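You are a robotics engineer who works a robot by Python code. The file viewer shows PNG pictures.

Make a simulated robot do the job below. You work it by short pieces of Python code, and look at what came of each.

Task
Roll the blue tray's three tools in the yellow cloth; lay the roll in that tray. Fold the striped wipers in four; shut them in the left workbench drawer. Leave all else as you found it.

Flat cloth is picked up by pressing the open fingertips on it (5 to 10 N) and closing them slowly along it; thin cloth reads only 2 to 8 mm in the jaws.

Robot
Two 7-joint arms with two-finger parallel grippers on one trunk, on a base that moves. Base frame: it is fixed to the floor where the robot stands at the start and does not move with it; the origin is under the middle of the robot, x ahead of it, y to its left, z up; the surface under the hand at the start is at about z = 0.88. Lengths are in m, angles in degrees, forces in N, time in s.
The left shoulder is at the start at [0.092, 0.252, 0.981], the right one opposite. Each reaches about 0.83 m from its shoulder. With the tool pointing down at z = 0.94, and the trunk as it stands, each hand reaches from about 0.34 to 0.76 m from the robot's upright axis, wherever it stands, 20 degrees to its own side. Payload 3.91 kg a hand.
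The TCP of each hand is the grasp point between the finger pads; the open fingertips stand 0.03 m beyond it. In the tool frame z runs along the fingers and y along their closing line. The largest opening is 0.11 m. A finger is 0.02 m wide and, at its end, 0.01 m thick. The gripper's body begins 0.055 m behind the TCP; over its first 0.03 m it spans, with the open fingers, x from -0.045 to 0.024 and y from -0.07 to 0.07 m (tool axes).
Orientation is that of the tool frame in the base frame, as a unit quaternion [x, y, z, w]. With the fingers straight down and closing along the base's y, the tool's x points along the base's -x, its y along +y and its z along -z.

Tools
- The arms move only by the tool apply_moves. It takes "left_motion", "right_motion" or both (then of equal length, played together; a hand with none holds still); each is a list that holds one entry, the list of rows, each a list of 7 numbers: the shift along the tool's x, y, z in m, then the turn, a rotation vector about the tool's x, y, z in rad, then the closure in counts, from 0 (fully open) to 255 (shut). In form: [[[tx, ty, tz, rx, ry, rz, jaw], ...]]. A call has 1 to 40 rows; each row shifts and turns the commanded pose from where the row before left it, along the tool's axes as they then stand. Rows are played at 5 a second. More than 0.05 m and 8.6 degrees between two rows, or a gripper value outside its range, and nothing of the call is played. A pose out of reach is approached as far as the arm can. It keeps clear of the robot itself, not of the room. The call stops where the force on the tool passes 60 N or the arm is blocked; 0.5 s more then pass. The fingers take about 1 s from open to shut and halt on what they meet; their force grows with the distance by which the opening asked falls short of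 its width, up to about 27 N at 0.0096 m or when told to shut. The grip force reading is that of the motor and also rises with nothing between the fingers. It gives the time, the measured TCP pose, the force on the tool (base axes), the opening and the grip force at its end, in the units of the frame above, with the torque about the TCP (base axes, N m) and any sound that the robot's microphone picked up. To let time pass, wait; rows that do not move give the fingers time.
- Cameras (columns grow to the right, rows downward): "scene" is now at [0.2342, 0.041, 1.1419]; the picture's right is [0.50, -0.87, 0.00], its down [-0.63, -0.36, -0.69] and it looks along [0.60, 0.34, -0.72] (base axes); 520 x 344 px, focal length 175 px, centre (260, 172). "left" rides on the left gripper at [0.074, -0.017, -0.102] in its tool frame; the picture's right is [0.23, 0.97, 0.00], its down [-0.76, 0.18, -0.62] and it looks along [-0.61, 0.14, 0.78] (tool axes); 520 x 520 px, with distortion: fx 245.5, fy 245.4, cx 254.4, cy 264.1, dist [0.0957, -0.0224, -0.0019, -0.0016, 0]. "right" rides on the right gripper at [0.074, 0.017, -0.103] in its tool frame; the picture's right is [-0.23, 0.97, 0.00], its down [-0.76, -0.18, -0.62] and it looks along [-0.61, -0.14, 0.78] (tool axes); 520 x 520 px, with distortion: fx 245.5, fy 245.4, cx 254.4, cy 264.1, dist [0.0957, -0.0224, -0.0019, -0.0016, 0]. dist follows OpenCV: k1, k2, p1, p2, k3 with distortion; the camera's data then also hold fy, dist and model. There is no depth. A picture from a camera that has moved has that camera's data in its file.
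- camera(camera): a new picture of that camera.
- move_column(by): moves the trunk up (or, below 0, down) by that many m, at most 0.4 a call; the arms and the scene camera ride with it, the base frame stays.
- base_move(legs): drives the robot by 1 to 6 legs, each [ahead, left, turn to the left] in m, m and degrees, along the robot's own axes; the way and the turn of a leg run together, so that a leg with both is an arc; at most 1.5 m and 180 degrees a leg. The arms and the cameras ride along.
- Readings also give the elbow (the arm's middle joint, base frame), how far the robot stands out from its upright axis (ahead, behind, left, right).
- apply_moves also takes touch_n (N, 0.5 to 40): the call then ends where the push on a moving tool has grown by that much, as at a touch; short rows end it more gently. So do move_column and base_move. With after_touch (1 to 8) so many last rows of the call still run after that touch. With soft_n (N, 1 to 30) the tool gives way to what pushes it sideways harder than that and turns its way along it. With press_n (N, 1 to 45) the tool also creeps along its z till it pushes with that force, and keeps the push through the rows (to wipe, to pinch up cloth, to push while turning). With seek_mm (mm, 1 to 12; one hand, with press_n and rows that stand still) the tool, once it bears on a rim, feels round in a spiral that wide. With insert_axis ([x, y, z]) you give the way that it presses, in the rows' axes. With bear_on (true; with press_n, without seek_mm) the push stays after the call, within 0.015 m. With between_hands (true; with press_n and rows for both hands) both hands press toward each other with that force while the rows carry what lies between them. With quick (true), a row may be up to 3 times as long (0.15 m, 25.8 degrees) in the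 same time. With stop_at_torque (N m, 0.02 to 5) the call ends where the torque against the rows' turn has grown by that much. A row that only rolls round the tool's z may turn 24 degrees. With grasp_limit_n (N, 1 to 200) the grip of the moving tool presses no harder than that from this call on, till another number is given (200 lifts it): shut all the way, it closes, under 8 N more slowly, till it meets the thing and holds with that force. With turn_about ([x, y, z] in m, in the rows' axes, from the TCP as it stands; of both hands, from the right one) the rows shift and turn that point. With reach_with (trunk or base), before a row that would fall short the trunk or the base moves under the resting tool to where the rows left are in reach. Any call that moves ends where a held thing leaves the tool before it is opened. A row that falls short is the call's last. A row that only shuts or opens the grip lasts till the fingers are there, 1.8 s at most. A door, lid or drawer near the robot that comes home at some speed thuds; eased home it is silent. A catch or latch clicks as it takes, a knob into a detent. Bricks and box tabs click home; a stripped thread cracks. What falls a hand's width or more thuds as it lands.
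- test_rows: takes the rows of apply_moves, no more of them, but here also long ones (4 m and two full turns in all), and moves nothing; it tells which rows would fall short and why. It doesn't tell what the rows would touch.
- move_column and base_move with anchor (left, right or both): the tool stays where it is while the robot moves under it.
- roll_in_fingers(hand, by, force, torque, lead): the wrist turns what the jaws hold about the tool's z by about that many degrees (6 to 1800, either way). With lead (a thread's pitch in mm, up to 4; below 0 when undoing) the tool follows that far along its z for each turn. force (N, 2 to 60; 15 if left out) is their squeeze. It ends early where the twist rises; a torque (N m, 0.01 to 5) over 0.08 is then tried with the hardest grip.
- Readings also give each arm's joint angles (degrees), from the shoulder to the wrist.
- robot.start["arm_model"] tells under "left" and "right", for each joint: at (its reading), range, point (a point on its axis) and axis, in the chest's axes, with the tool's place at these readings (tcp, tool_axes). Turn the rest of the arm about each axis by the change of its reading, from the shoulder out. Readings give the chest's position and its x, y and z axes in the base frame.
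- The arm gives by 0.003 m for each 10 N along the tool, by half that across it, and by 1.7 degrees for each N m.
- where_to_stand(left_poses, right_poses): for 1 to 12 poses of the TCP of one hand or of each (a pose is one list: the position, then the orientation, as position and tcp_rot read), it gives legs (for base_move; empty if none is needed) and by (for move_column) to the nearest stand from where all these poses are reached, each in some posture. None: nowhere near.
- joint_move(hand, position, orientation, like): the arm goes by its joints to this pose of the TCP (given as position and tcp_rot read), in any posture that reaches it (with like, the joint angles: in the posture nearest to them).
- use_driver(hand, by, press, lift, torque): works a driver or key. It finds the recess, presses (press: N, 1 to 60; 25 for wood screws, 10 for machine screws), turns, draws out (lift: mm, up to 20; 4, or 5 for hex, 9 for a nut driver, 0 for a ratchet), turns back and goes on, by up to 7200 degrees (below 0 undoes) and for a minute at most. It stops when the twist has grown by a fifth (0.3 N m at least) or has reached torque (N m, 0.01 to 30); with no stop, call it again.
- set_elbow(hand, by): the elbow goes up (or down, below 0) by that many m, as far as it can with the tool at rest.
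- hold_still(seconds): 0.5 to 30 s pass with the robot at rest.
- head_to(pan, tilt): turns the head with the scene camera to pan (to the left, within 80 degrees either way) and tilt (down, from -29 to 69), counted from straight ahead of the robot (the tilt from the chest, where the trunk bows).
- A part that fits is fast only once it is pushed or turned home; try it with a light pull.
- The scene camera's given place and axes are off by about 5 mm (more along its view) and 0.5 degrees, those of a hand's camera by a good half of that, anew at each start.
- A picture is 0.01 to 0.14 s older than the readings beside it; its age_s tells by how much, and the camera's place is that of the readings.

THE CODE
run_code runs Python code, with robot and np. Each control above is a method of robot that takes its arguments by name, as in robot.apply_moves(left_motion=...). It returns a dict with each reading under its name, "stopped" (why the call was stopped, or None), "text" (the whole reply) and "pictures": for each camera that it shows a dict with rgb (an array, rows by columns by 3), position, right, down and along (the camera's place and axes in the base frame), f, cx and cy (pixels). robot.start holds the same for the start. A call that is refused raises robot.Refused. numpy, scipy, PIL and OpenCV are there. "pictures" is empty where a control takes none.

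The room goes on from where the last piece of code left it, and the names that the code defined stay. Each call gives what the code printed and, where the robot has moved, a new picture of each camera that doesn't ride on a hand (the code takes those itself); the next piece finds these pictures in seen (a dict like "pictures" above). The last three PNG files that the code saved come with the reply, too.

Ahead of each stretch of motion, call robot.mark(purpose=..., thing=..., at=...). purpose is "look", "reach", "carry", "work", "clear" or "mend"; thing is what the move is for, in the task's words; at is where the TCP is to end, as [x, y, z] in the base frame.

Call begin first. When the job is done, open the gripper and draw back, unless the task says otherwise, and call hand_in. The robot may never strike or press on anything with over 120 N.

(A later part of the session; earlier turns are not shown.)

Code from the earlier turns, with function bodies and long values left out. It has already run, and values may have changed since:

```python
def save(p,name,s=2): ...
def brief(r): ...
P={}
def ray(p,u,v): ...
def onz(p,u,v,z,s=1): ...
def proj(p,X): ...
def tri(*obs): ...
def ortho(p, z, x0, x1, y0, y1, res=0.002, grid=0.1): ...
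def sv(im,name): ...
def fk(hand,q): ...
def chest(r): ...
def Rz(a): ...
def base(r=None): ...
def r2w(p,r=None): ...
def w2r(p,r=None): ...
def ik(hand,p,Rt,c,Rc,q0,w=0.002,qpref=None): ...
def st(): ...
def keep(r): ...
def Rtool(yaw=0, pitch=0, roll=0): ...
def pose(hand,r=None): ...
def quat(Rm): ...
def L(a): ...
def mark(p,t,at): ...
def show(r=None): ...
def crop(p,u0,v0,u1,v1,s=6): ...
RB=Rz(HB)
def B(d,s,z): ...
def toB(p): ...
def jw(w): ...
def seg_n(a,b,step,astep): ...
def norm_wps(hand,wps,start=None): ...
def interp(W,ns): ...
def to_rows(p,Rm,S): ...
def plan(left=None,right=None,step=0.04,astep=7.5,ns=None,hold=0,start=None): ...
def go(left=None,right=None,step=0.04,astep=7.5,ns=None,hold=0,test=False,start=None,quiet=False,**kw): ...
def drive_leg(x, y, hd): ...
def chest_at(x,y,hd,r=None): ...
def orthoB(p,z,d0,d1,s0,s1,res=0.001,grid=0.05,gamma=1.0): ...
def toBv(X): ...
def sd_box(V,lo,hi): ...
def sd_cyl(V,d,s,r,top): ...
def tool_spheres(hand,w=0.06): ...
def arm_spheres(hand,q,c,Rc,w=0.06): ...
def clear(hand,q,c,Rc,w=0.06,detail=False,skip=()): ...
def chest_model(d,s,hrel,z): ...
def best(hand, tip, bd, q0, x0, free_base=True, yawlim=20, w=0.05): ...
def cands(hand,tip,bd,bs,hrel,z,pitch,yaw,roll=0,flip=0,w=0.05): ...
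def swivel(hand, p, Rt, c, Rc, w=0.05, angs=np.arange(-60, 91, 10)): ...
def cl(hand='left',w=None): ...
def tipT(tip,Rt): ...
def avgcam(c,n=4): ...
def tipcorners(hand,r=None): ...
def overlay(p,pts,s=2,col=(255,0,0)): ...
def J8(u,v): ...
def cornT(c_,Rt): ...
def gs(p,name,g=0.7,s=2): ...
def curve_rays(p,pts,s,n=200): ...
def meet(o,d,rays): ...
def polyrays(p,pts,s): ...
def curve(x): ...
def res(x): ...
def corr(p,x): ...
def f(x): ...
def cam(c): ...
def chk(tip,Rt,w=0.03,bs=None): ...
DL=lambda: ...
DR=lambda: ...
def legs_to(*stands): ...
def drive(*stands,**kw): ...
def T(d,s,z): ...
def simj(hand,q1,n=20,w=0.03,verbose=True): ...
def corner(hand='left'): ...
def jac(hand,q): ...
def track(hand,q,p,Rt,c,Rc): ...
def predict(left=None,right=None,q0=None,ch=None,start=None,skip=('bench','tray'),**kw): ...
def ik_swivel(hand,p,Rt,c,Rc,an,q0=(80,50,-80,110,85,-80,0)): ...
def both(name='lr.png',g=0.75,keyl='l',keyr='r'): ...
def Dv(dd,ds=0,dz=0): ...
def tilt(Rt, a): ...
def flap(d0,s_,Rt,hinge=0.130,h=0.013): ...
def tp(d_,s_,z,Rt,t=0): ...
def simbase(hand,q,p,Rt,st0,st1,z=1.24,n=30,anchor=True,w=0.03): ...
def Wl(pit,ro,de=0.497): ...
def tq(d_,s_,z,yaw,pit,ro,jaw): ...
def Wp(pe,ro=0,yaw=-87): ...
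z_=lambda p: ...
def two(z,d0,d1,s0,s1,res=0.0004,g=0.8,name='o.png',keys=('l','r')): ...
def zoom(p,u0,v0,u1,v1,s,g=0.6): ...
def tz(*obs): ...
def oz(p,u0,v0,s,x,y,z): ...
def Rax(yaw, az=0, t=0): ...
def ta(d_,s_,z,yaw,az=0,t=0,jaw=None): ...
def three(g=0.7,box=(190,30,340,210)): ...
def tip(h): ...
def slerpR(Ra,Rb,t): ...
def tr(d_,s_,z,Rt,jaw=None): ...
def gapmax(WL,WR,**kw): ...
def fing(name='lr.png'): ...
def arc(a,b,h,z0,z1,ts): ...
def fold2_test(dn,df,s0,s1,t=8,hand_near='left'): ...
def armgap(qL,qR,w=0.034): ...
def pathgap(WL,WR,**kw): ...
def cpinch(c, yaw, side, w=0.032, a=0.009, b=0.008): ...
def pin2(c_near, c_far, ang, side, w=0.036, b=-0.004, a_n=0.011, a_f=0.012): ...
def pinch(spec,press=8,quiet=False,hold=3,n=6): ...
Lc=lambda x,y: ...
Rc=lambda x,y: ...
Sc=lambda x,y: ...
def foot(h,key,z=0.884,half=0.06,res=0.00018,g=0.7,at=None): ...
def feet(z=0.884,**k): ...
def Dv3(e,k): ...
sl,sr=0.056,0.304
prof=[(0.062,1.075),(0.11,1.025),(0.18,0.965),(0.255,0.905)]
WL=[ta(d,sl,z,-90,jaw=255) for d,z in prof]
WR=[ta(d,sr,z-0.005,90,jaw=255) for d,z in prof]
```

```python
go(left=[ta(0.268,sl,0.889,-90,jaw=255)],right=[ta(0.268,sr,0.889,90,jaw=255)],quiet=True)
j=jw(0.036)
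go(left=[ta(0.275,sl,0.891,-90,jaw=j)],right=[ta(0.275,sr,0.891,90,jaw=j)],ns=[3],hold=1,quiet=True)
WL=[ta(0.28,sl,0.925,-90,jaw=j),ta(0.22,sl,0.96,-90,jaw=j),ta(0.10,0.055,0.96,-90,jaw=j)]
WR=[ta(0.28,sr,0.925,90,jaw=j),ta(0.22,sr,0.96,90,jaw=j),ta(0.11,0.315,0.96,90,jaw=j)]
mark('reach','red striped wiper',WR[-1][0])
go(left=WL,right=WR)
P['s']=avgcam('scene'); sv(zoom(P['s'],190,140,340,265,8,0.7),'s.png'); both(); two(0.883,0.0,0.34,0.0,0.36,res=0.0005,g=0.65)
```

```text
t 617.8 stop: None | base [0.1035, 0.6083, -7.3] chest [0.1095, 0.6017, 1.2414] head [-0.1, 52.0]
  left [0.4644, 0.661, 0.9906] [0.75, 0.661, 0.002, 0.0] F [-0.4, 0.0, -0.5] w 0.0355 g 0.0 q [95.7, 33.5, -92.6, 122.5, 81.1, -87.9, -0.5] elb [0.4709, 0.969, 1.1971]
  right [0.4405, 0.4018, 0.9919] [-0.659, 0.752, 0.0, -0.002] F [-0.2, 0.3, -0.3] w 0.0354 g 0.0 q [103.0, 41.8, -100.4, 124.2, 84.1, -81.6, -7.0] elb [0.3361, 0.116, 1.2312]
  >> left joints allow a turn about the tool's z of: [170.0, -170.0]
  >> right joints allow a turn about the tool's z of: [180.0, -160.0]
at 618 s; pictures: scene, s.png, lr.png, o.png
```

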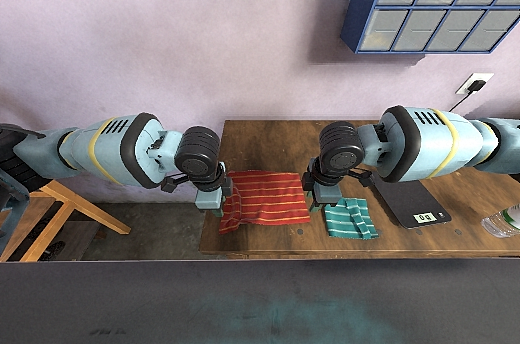

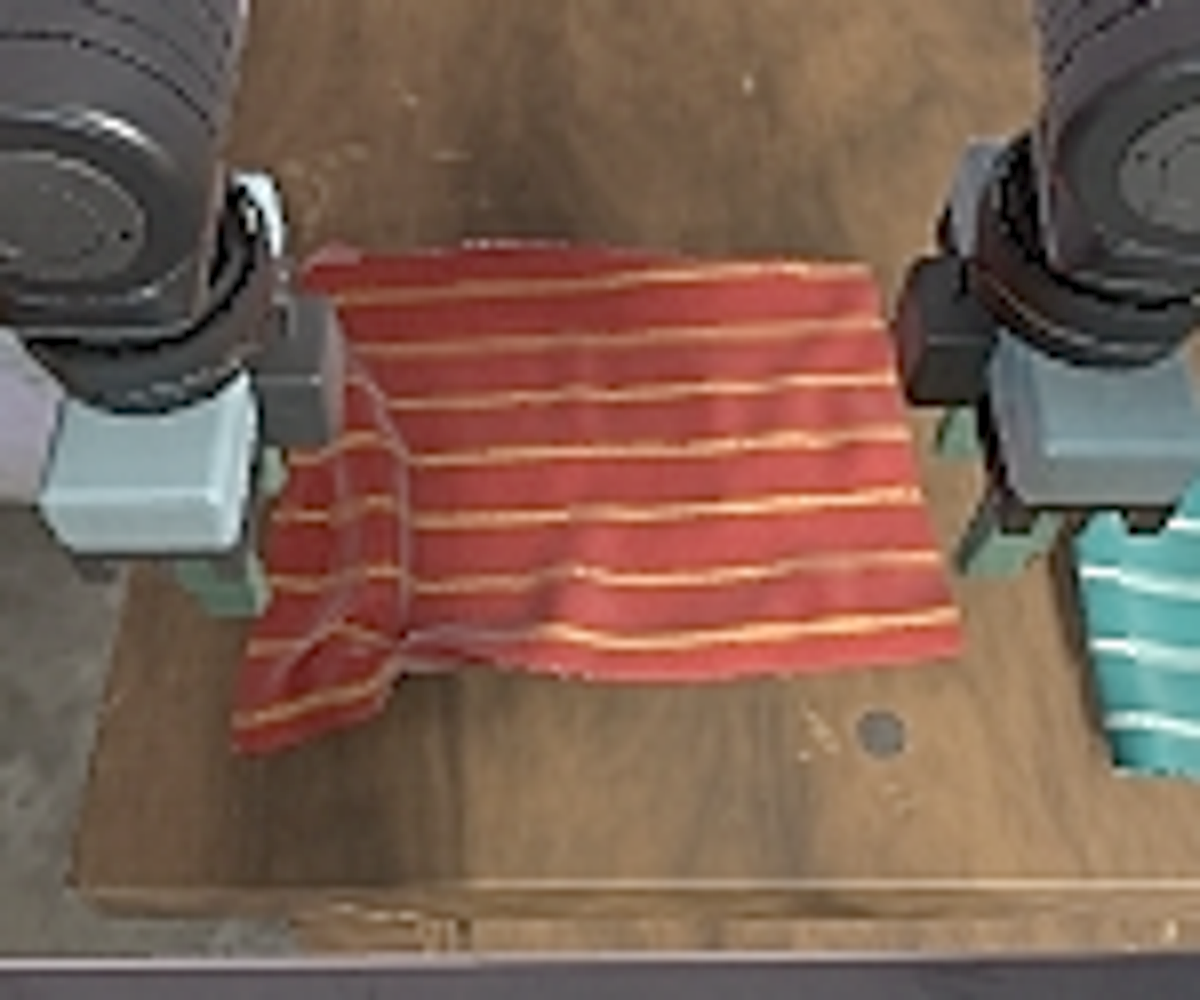

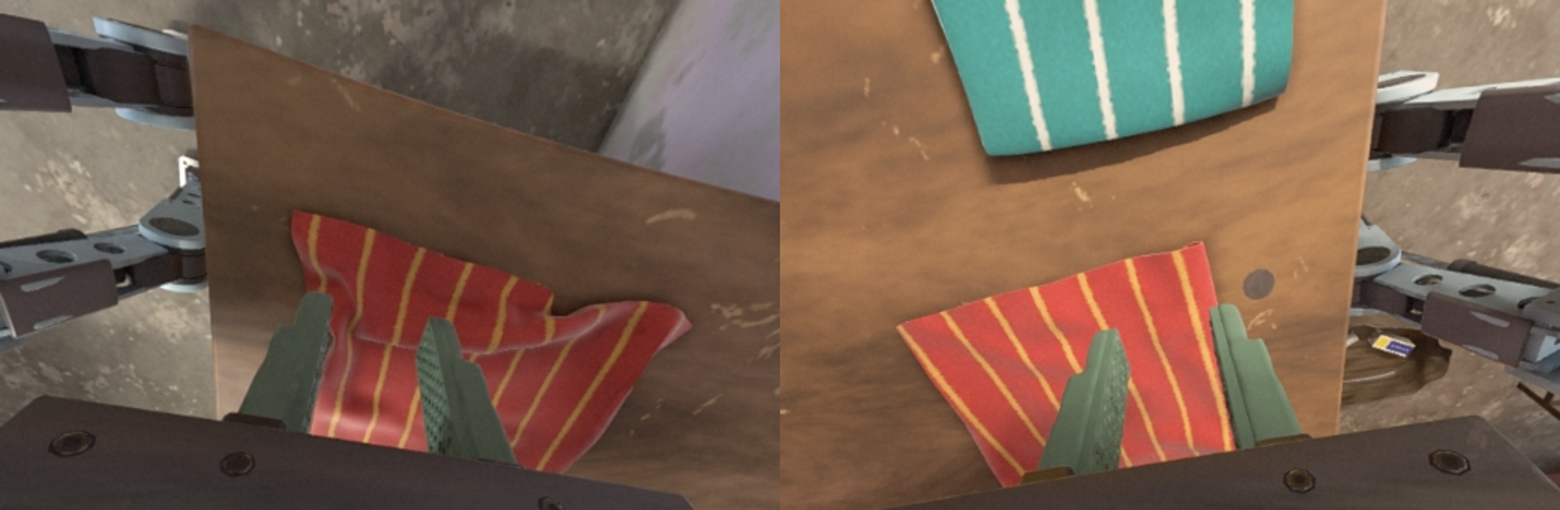

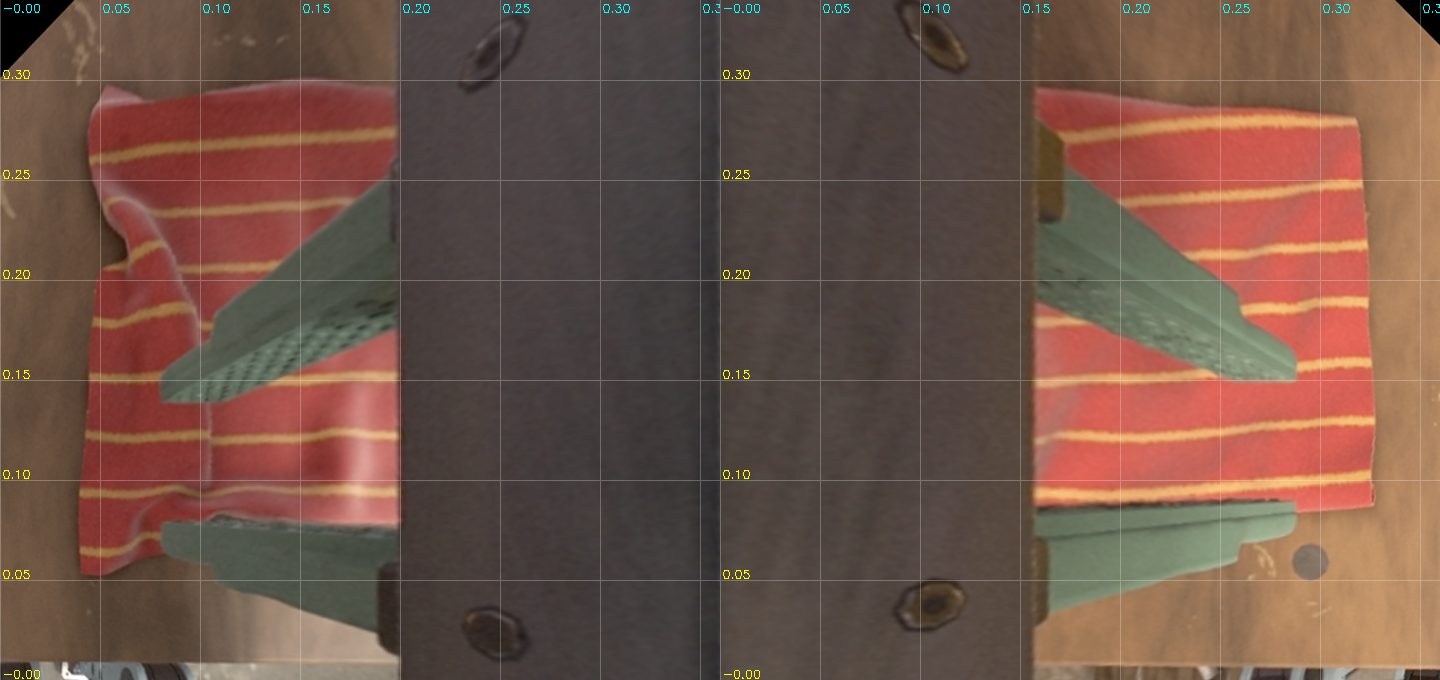

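```python
j=jw(0.036)
WL=[ta(0.16,0.055,0.935,-90,jaw=j),ta(0.182,0.055,0.905,-90,jaw=j)]; WR=[ta(0.17,0.315,0.935,92,jaw=j),ta(0.194,0.315,0.905,92,jaw=j)]
mark('reach','red striped wiper',ta(0.194,0.315,0.88,92)[0])
go(left=WL,right=WR); feet()
```

```text
t 618.9 stop: None | base [0.1035, 0.6083, -7.3] chest [0.1091, 0.6018, 1.2415] head [-0.1, 52.0]
  left [0.5453, 0.6507, 0.9345] [0.754, 0.657, -0.003, -0.001] F [-0.7, -0.1, -0.2] w 0.0355 g 0.1 q [91.9, 29.6, -95.3, 102.6, 78.3, -81.6, -15.9] elb [0.475, 0.947, 1.1749]
  right [0.5236, 0.3919, 0.9347] [-0.674, 0.739, 0.003, 0.0] F [-0.3, 0.3, -0.4] w 0.0354 g 0.1 q [98.2, 35.4, -103.1, 103.1, 82.6, -75.4, -23.1] elb [0.358, 0.144, 1.2058]
  >> left joints allow a turn about the tool's z of: [150.0, -190.0]
  >> right joints allow a turn about the tool's z of: [200.0, -150.0]
at 619 s; pictures: scene, o.png
```

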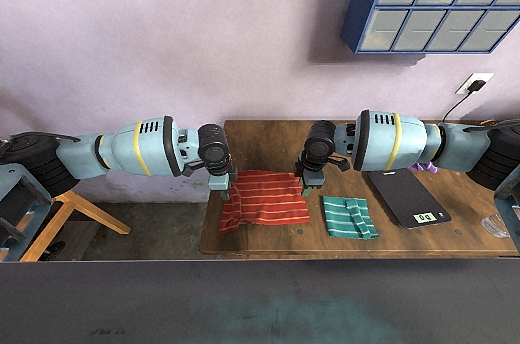

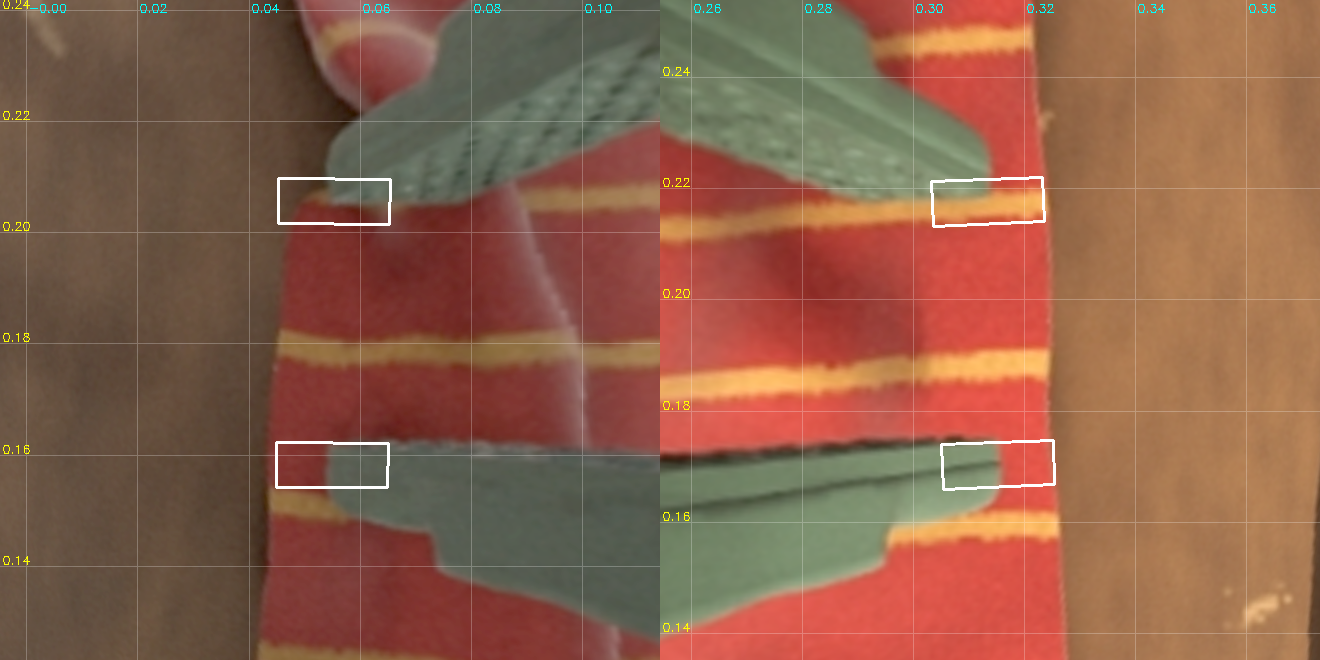

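```python
go(left=[ta(0.183,0.056,0.886,-92,jaw=j)],right=[ta(0.192,0.314,0.886,92,jaw=j)],quiet=True)
r=pinch({'left':np.zeros(3),'right':np.zeros(3)},press=8,n=8)
fing()
```

```text
t 624.7 stop: None | base [0.1035, 0.6083, -7.3] chest [0.1089, 0.6018, 1.2413] head [-0.1, 52.0]
  left [0.5465, 0.6486, 0.9089] [0.763, 0.647, 0.001, 0.002] F [-0.4, -0.9, 8.0] w 0.0019 g 26.6 q [89.4, 28.5, -96.4, 100.6, 75.4, -79.6, -17.8] elb [0.474, 0.9421, 1.1611]
  right [0.5225, 0.3937, 0.9096] [-0.674, 0.738, -0.003, 0.002] F [0.2, 0.5, 7.8] w 0.002 g 26.7 q [95.5, 34.6, -104.0, 102.1, 79.4, -73.5, -22.5] elb [0.359, 0.148, 1.191]
  >> left joints allow a turn about the tool's z of: [150.0, -210.0]
  >> right joints allow a turn about the tool's z of: [200.0, -150.0]
  !! left off by [ 0.0006 -0.0004 -0.0074]
  !! right off by [ 0.0006  0.001  -0.0059]
at 625 s; pictures: scene, lr.png
```

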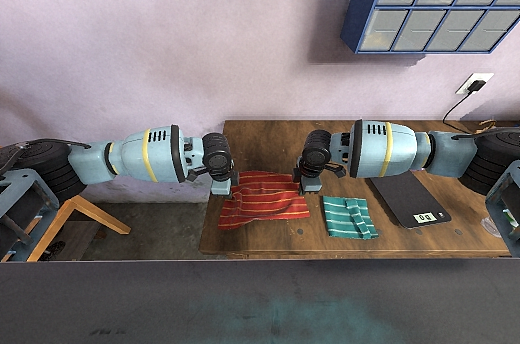

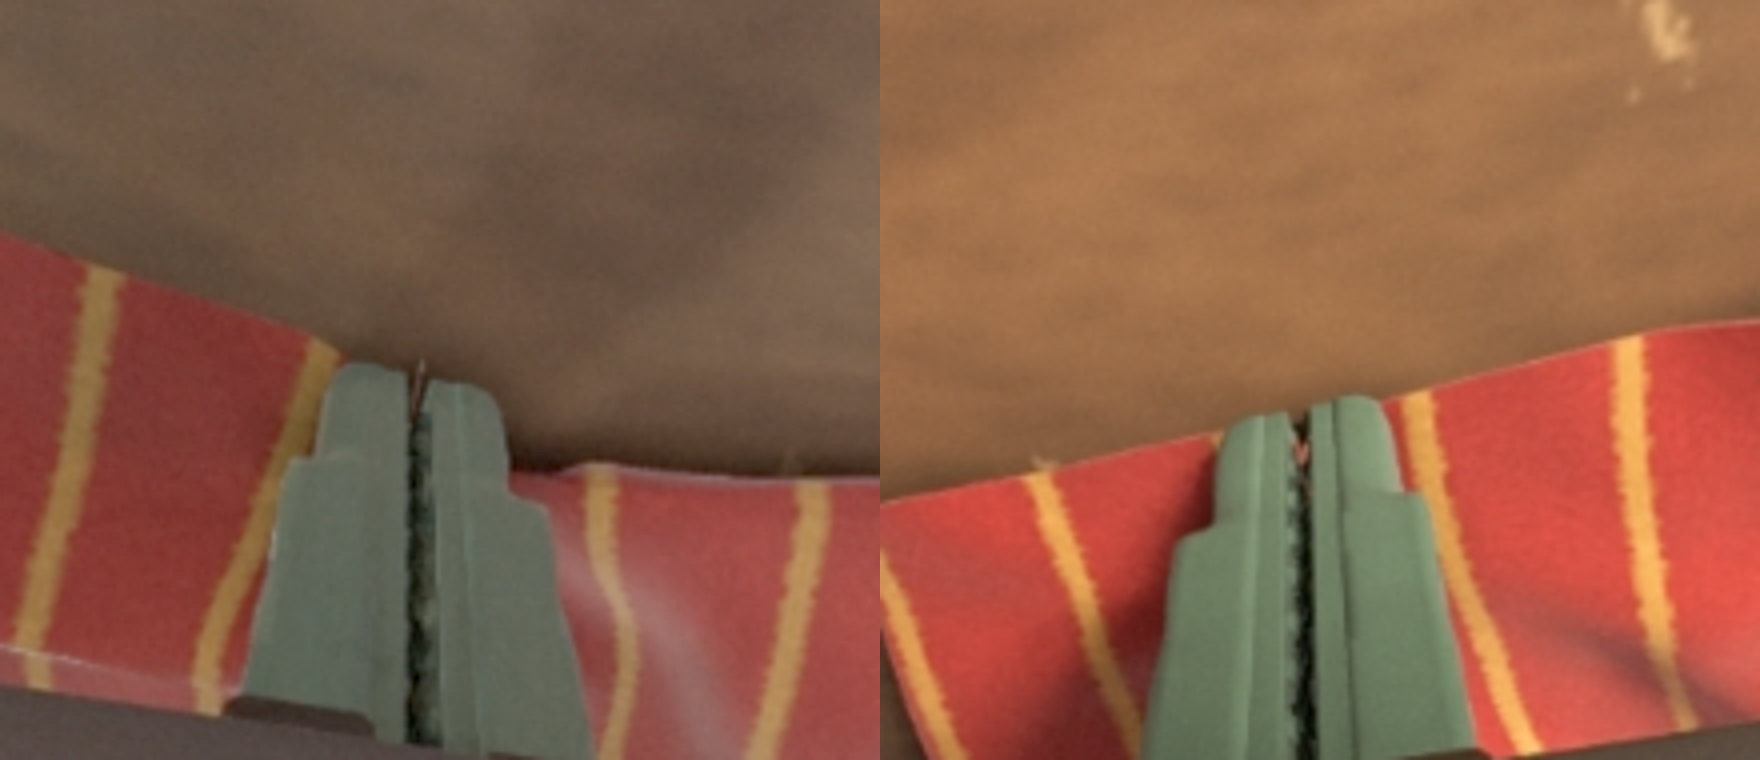

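```python
WL=[ta(0.184,0.054,0.90,-92,jaw=255),ta(0.19,0.048,0.97,-90,jaw=255),ta(0.195,0.046,1.04,-90,jaw=255)]
WR=[ta(0.192,0.315,0.90,92,jaw=255),ta(0.194,0.317,0.97,90,jaw=255),ta(0.195,0.318,1.04,90,jaw=255)]
mark('work','red striped wiper',WR[-1][0])
go(left=WL,right=WR,step=0.02,hold=4)
P['s']=avgcam('scene'); P['l']=avgcam('left'); P['r']=avgcam('right')
sv(zoom(P['s'],195,135,335,220,11,0.7),'s.png'); sv(np.hstack([zoom(P['l'],195,120,315,240,7,0.55),zoom(P['r'],195,120,315,240,7,0.8)]),'lr.png')
```

```text
t 627.6 stop: None | base [0.1035, 0.6083, -7.3] chest [0.1095, 0.6017, 1.2412] head [-0.1, 52.0]
  left [0.5595, 0.6584, 1.0667] [0.751, 0.66, 0.0, -0.002] F [-0.6, -0.1, -0.3] w 0.0019 g 27.0 q [102.9, 31.1, -86.3, 104.0, 90.8, -93.7, -17.1] elb [0.479, 0.9551, 1.238]
  right [0.5236, 0.3877, 1.0669] [-0.659, 0.752, 0.002, -0.002] F [-0.4, 0.3, 0.0] w 0.0019 g 26.8 q [109.5, 37.9, -94.6, 106.7, 94.9, -88.0, -21.5] elb [0.3499, 0.134, 1.266]
  >> left joints allow a turn about the tool's z of: [150.0, -190.0]
  >> right joints allow a turn about the tool's z of: [190.0, -150.0]
at 628 s; pictures: scene, s.png, lr.png
```

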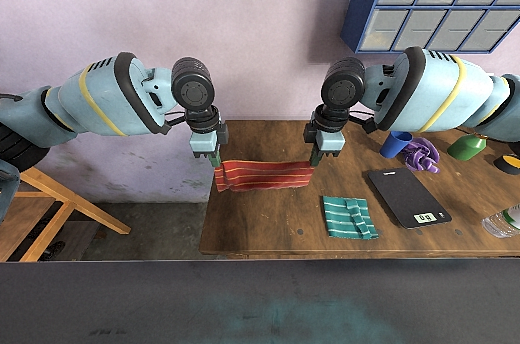

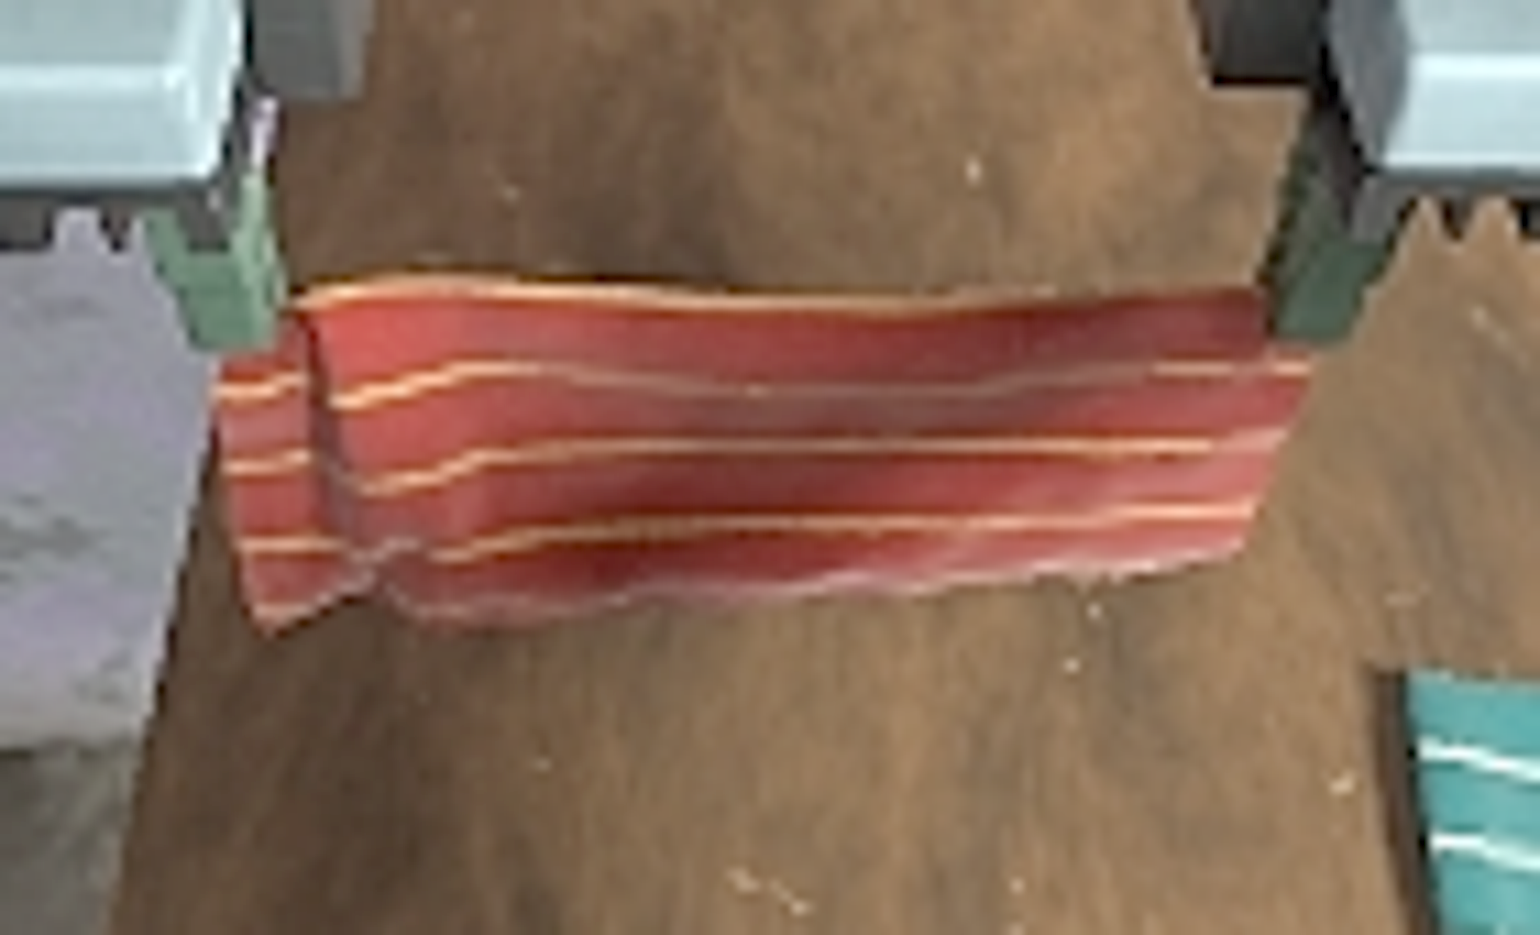

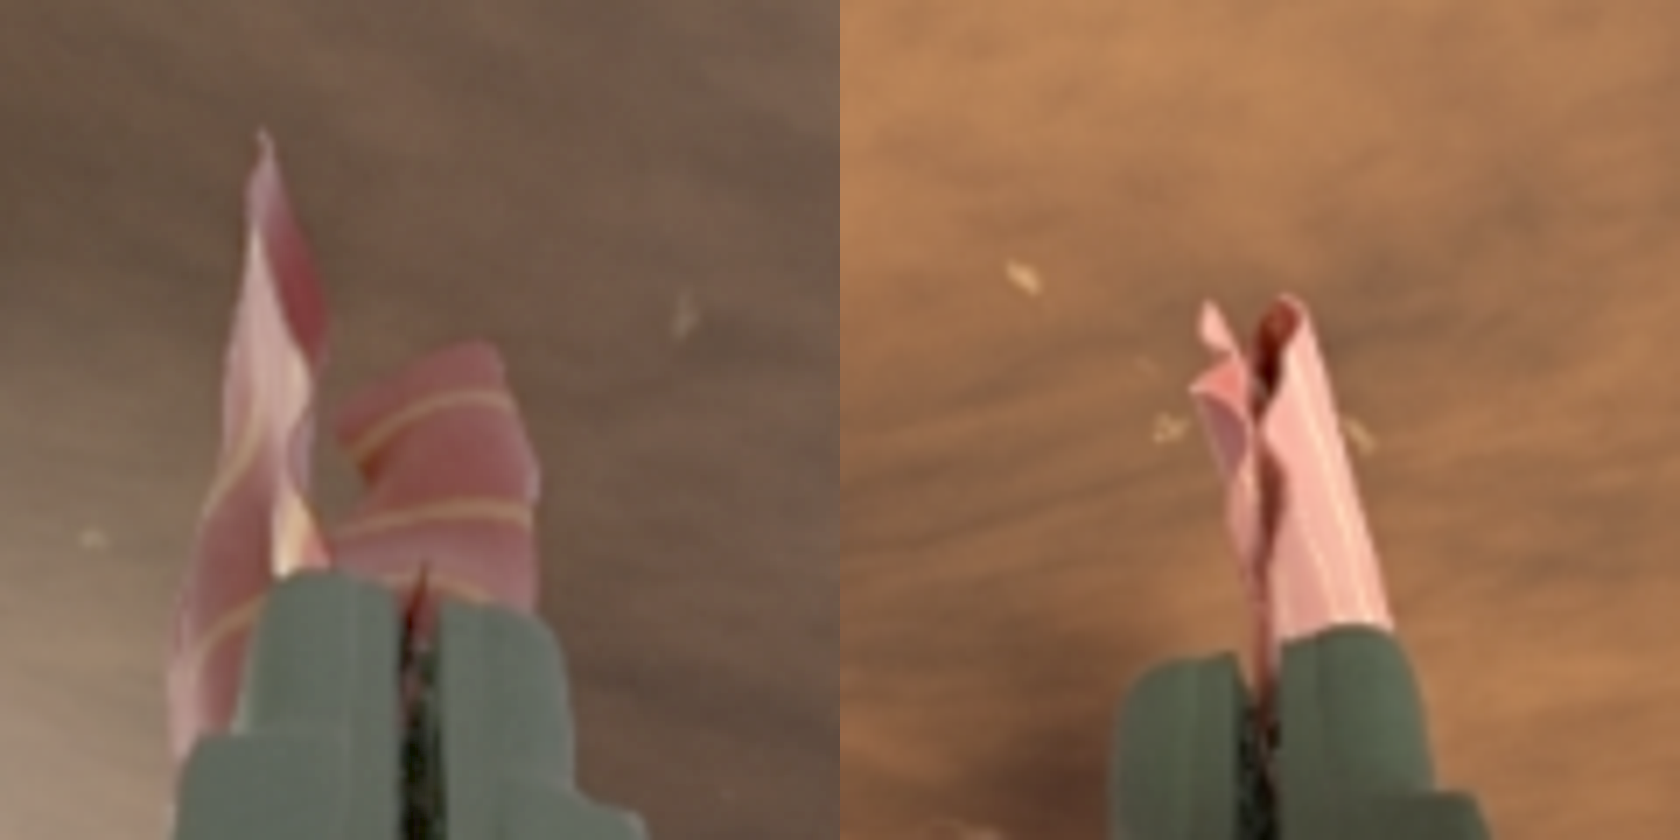

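```python
WL=[ta(0.195,0.026,1.04,-90,jaw=255)]; WR=[ta(0.195,0.334,1.04,90,jaw=255)]
go(left=WL,right=WR,step=0.002,touch_n=1.5)
print(toB(tip('left')),toB(tip('right')))
P['s']=avgcam('scene'); P['l']=avgcam('left'); P['r']=avgcam('right')
sv(zoom(P['s'],195,135,335,220,11,0.7),'s.png'); sv(np.hstack([zoom(P['l'],195,120,315,240,7,0.55),zoom(P['r'],195,120,315,240,7,0.8)]),'lr.png')
```

```text
t 629.2 stop: stopped in row 5 (right hand): the force on the tool changed by as much as was asked; the commanded pose now lies on the row's line, as far along as the tool got | base [0.1035, 0.6083, -7.3] chest [0.1096, 0.6017, 1.2412] head [-0.1, 52.0]
  left [0.5601, 0.6637, 1.0669] [0.751, 0.66, 0.0, -0.002] F [-0.8, -1.3, -0.5] w 0.0019 g 27.5 q [102.8, 32.0, -86.2, 104.4, 90.8, -93.8, -17.5] elb [0.4769, 0.9599, 1.2369]
  right [0.5233, 0.3839, 1.0668] [-0.659, 0.752, 0.002, -0.002] F [0.0, 1.6, 0.0] w 0.0019 g 26.9 q [109.5, 38.5, -94.5, 106.9, 94.9, -88.1, -21.9] elb [0.3479, 0.1309, 1.2651]
  >> left joints allow a turn about the tool's z of: [150.0, -190.0]
  >> right joints allow a turn about the tool's z of: [190.0, -150.0]
  >> stopped in row 5 (right hand): the force on the tool changed by as much as was asked; the commanded pose now lies on the row's line, as far along as the tool got
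  !! left off by [-0.0019 -0.0142 -0.0031]
  !! right off by [ 0.0013  0.0114 -0.0032]
[0.1949 0.0403 1.0369] [0.1946 0.3226 1.0368]
at 630 s; pictures: scene, s.png, lr.png
```

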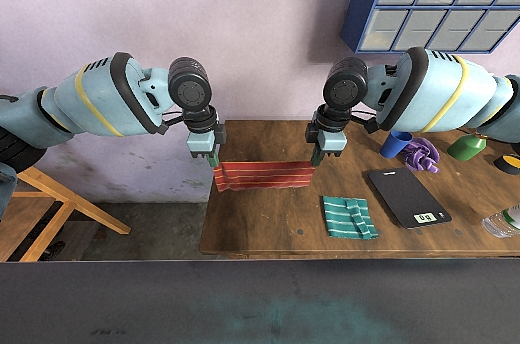

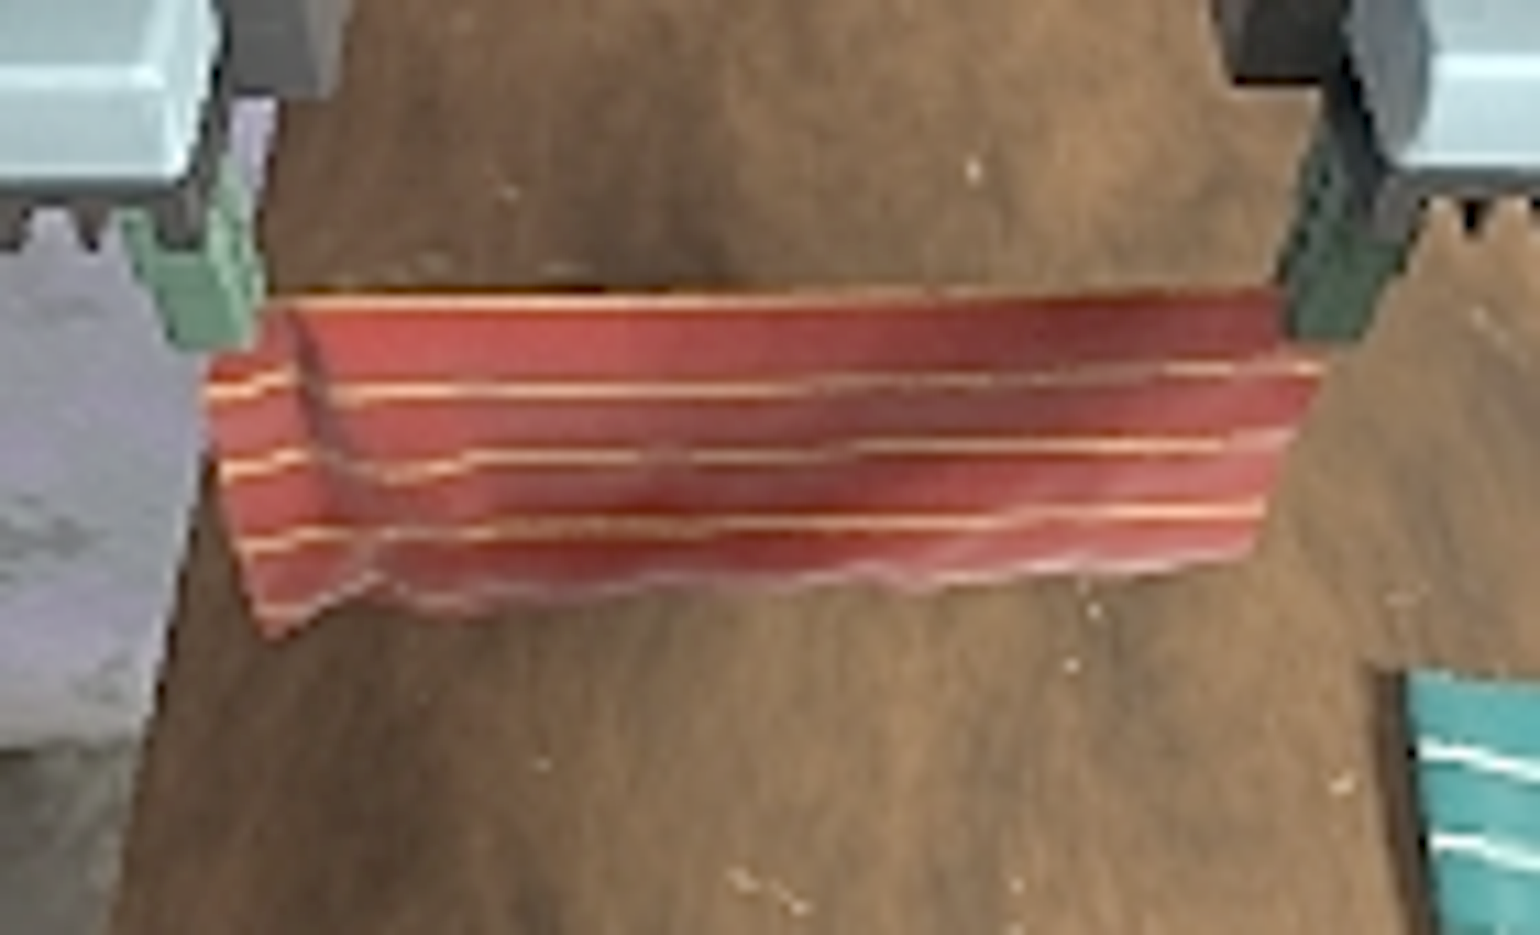

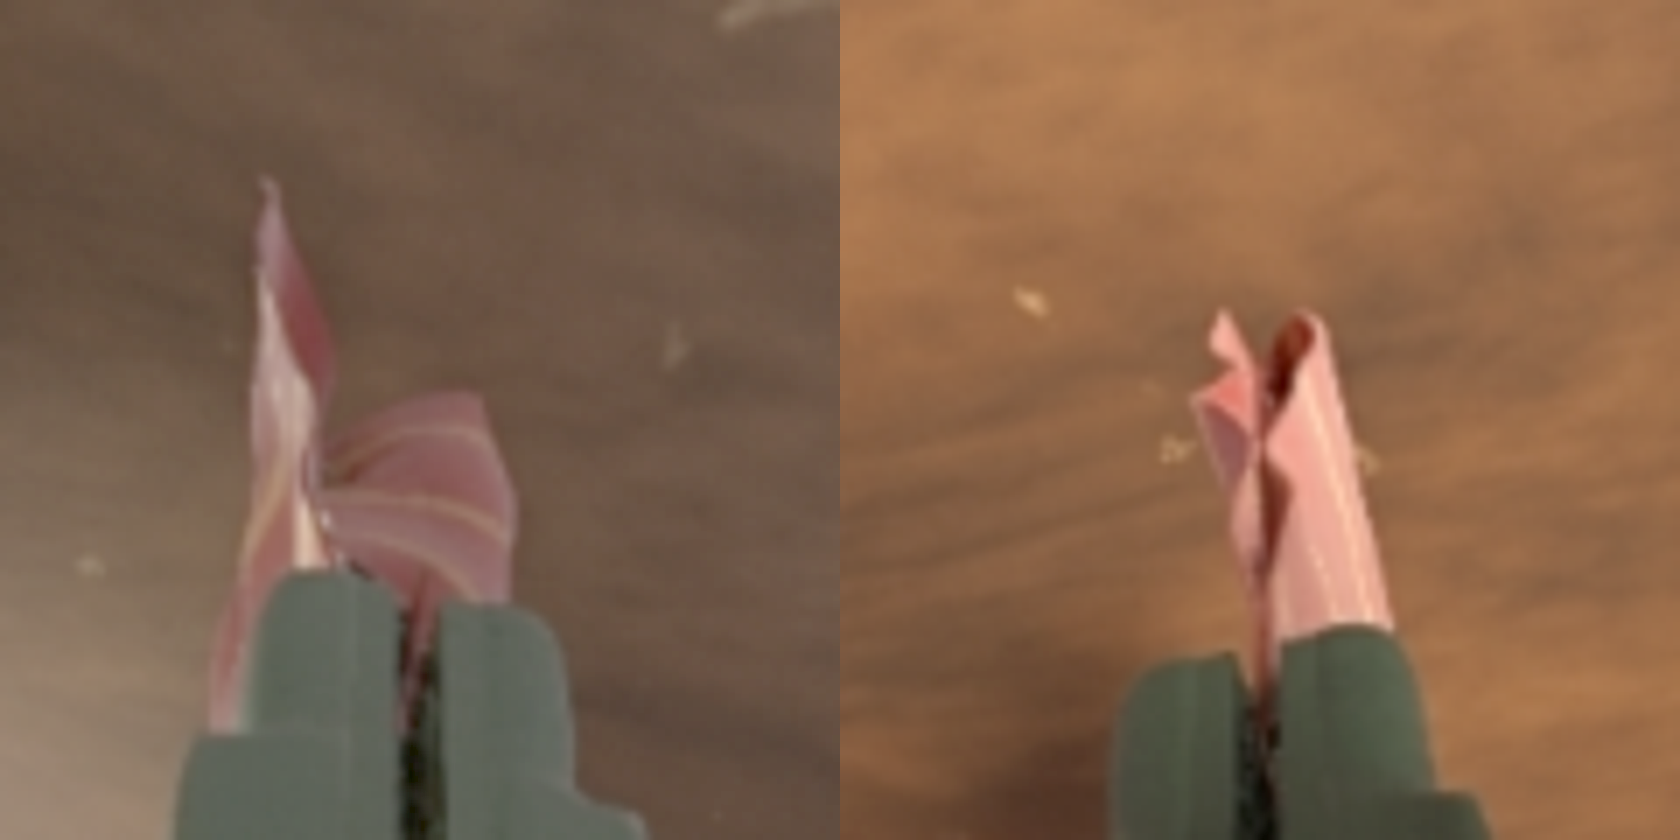

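```python
def rows_from(h,deltas,jaw=255):
    p,Rt=pose(h); M=Rt.as_matrix() if hasattr(Rt,'as_matrix') else Rt
    return [list(map(float,M.T@(RB@np.array([dd,-ds,dz]))))+[0,0,0,jaw] for dd,ds,dz in deltas]
def shake(seq,hands=('left','right'),pre=None):
    kw={h+'_motion':[rows_from(h,([pre[h]] if pre else [])+seq)] for h in hands}
    r=keep(robot.apply_moves(**kw,quick=True)); show(r); return r
mark('work','red striped wiper',pose('right')[0]+[0,0,0.03])
seq=[(-0.09,0,0),(0.09,0,0),(-0.09,0,0),(0.09,0,0),(-0.045,0,0)]+[(0,0,0)]*6
shake(seq,pre={'left':(0.04,0.002,0.03),'right':(0.04,-0.002,0.03)})
def look3():
    P['s']=avgcam('scene'); P['l']=cam('left'); P['r']=cam('right')
    sv(zoom(P['s'],195,125,335,220,11,0.7),'s.png'); sv(np.hstack([zoom(P['l'],195,120,315,240,7,0.55),zoom(P['r'],195,120,315,240,7,0.8)]),'lr.png')
look3()
```

```text
t 632.4 stop: None | base [0.1035, 0.6083, -7.3] chest [0.1089, 0.6019, 1.242] head [-0.1, 52.0]
  left [0.5543, 0.6624, 1.0971] [0.751, 0.66, 0.0, -0.002] F [-0.7, -0.3, -0.5] w 0.0019 g 26.9 q [104.6, 31.6, -83.5, 104.7, 93.4, -96.9, -16.6] elb [0.4772, 0.9579, 1.249]
  right [0.5178, 0.3861, 1.097] [-0.659, 0.752, 0.001, 0.0] F [-0.5, 0.6, 0.1] w 0.0019 g 26.9 q [111.6, 38.6, -92.3, 107.5, 97.4, -91.0, -21.1] elb [0.345, 0.1311, 1.278]
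  >> left joints allow a turn about the tool's z of: [150.0, -190.0]
  >> right joints allow a turn about the tool's z of: [190.0, -150.0]
at 633 s; pictures: scene, s.png, lr.png
```

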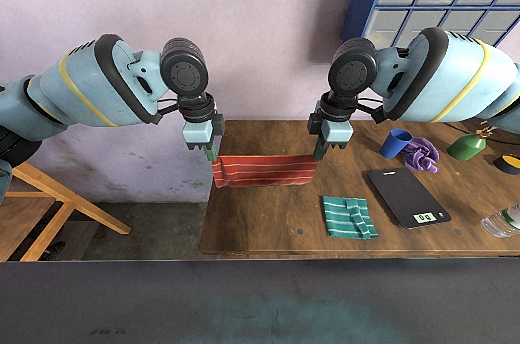

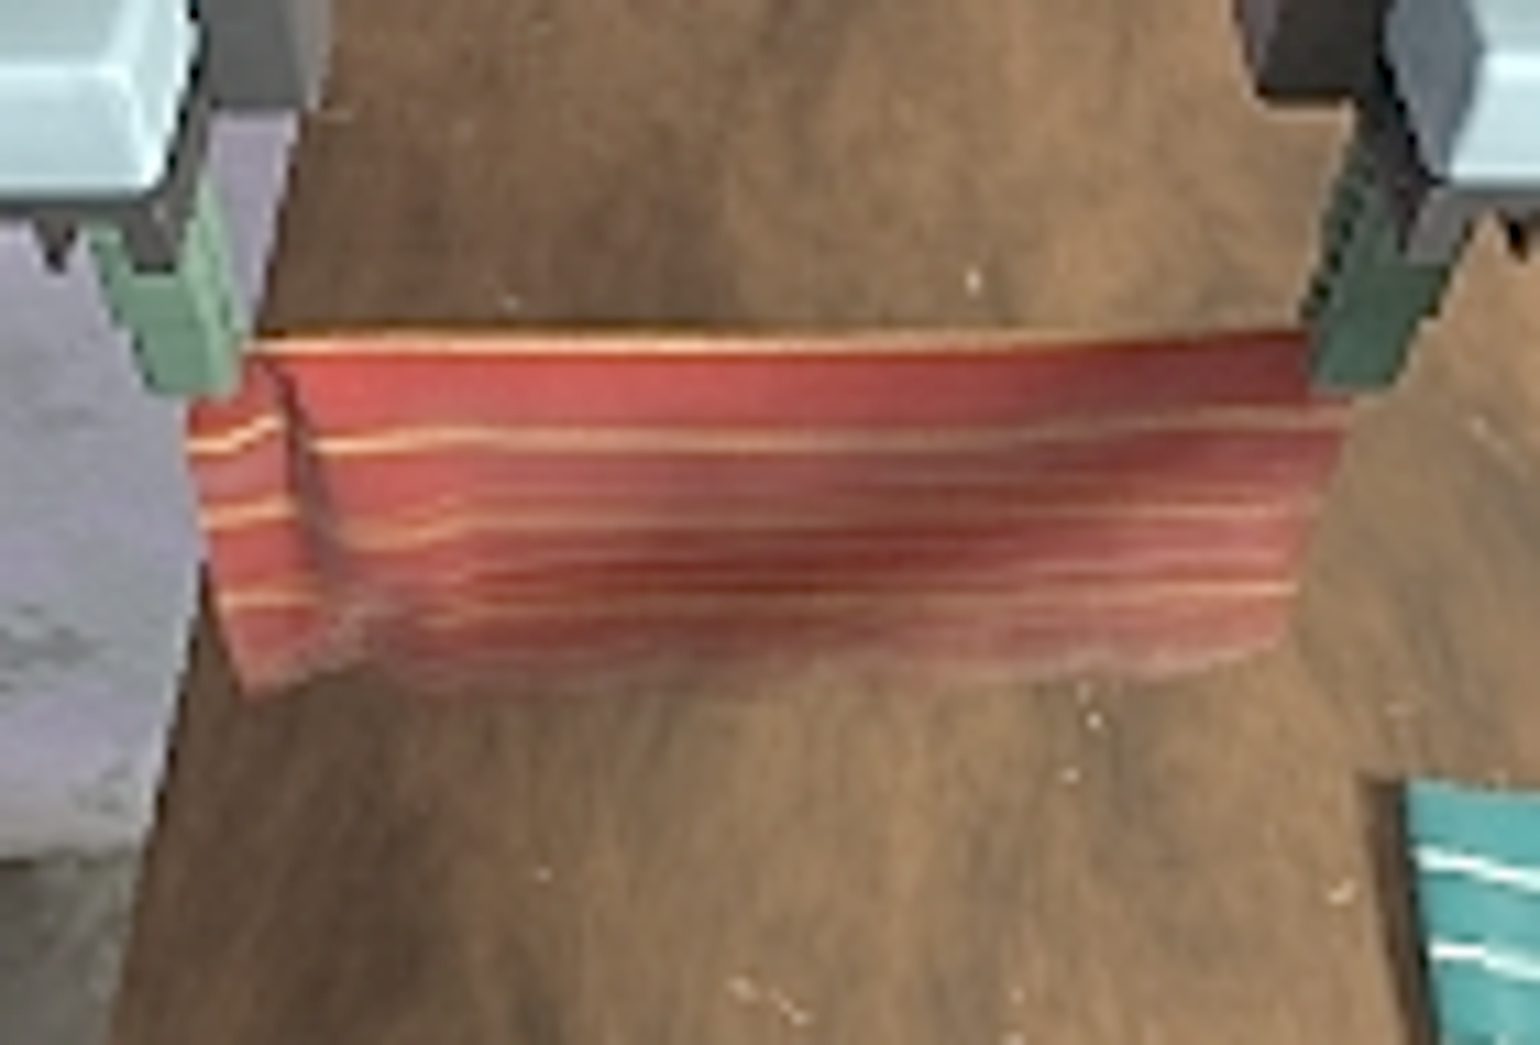

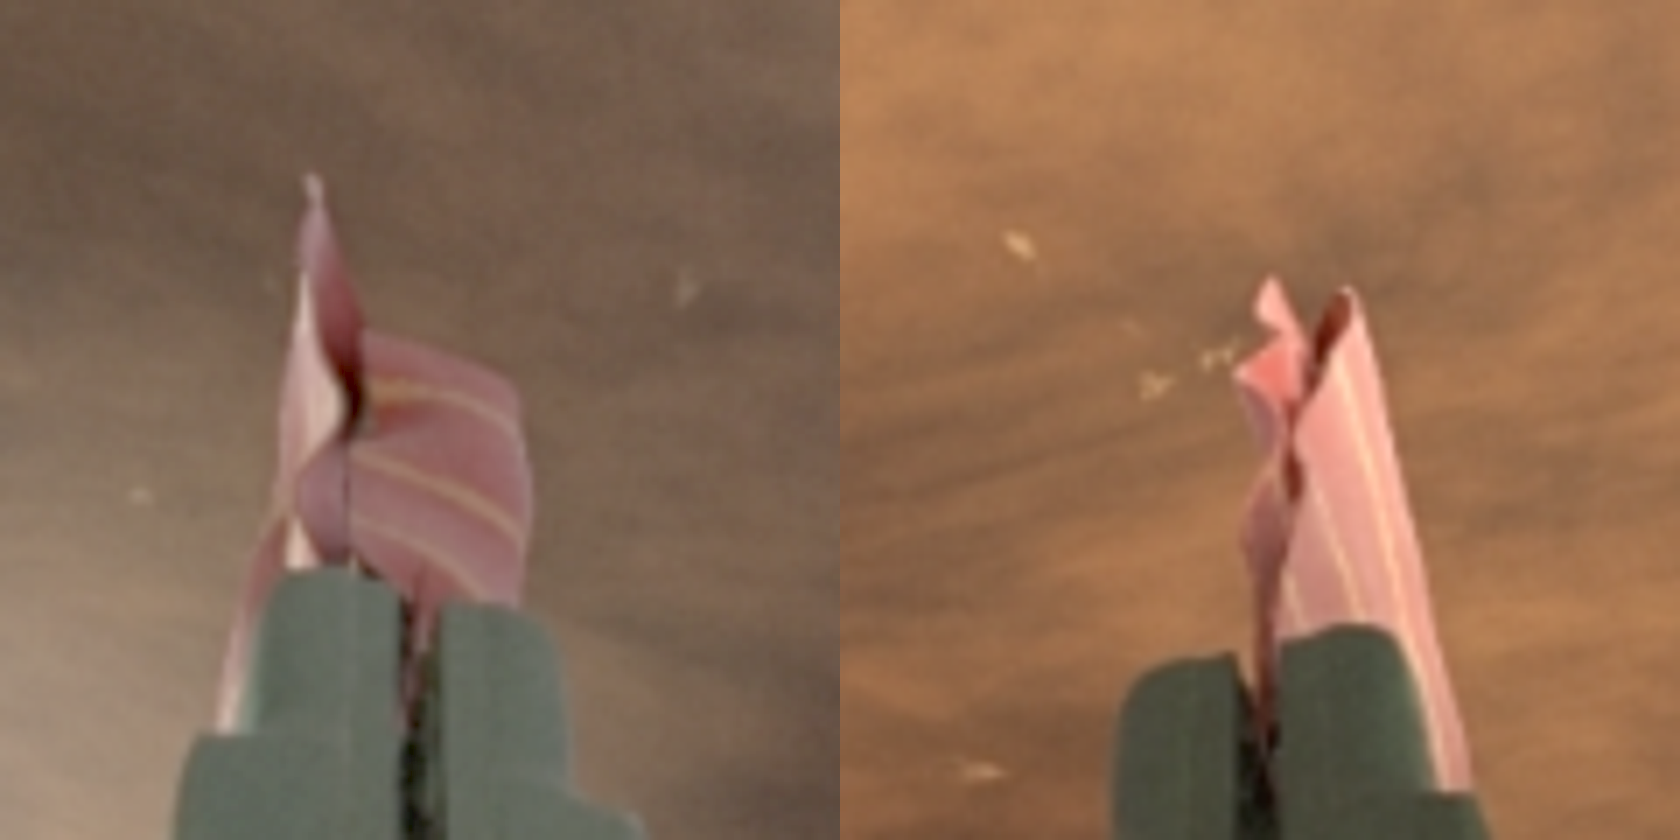

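```python
sl,sr=0.043,0.321
prof=[(0.14,1.045),(0.10,1.005),(0.135,0.975),(0.175,0.945),(0.22,0.908),(0.238,0.889)]
WL=[ta(d,sl,z,-90,jaw=255) for d,z in prof]; WR=[ta(d,sr,z,90,jaw=255) for d,z in prof]
mark('mend','red striped wiper',WR[-1][0])
go(left=WL,right=WR,step=0.025,quiet=True)
j=jw(0.022)
go(left=[ta(0.246,sl,0.891,-90,jaw=j)],right=[ta(0.246,sr,0.891,90,jaw=j)],ns=[2],hold=1,quiet=True)
j=jw(0.032)
WL=[ta(0.25,sl,0.925,-90,jaw=j),ta(0.20,sl,0.95,-90,jaw=j),ta(0.13,0.05,0.945,-90,jaw=j)]
WR=[ta(0.25,sr,0.925,90,jaw=j),ta(0.22,sr+0.01,0.96,90,jaw=j),ta(0.17,0.345,0.97,90,jaw=j)]
go(left=WL,right=WR)
P['s']=avgcam('scene'); sv(zoom(P['s'],190,140,340,265,8,0.7),'s.png'); both(); two(0.883,0.0,0.34,0.0,0.36,res=0.0005,g=0.65)
```

```text
t 640.0 stop: None | base [0.1035, 0.6083, -7.3] chest [0.1091, 0.6017, 1.2416] head [-0.1, 52.0]
  left [0.4943, 0.6623, 0.9762] [0.751, 0.66, 0.0, -0.002] F [-0.6, 0.0, -0.1] w 0.032 g 0.0 q [93.1, 33.5, -91.7, 116.3, 79.6, -87.5, -6.8] elb [0.469, 0.9689, 1.186]
  right [0.4959, 0.3647, 1.0003] [-0.66, 0.751, 0.001, 0.0] F [-0.5, 1.0, 0.0] w 0.032 g 0.1 q [102.7, 43.6, -98.0, 113.0, 86.8, -82.5, -20.6] elb [0.3282, 0.1091, 1.232]
  >> left joints allow a turn about the tool's z of: [160.0, -180.0]
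  >> right joints allow a turn about the tool's z of: [190.0, -150.0]
at 640 s; pictures: scene, s.png, lr.png, o.png
```

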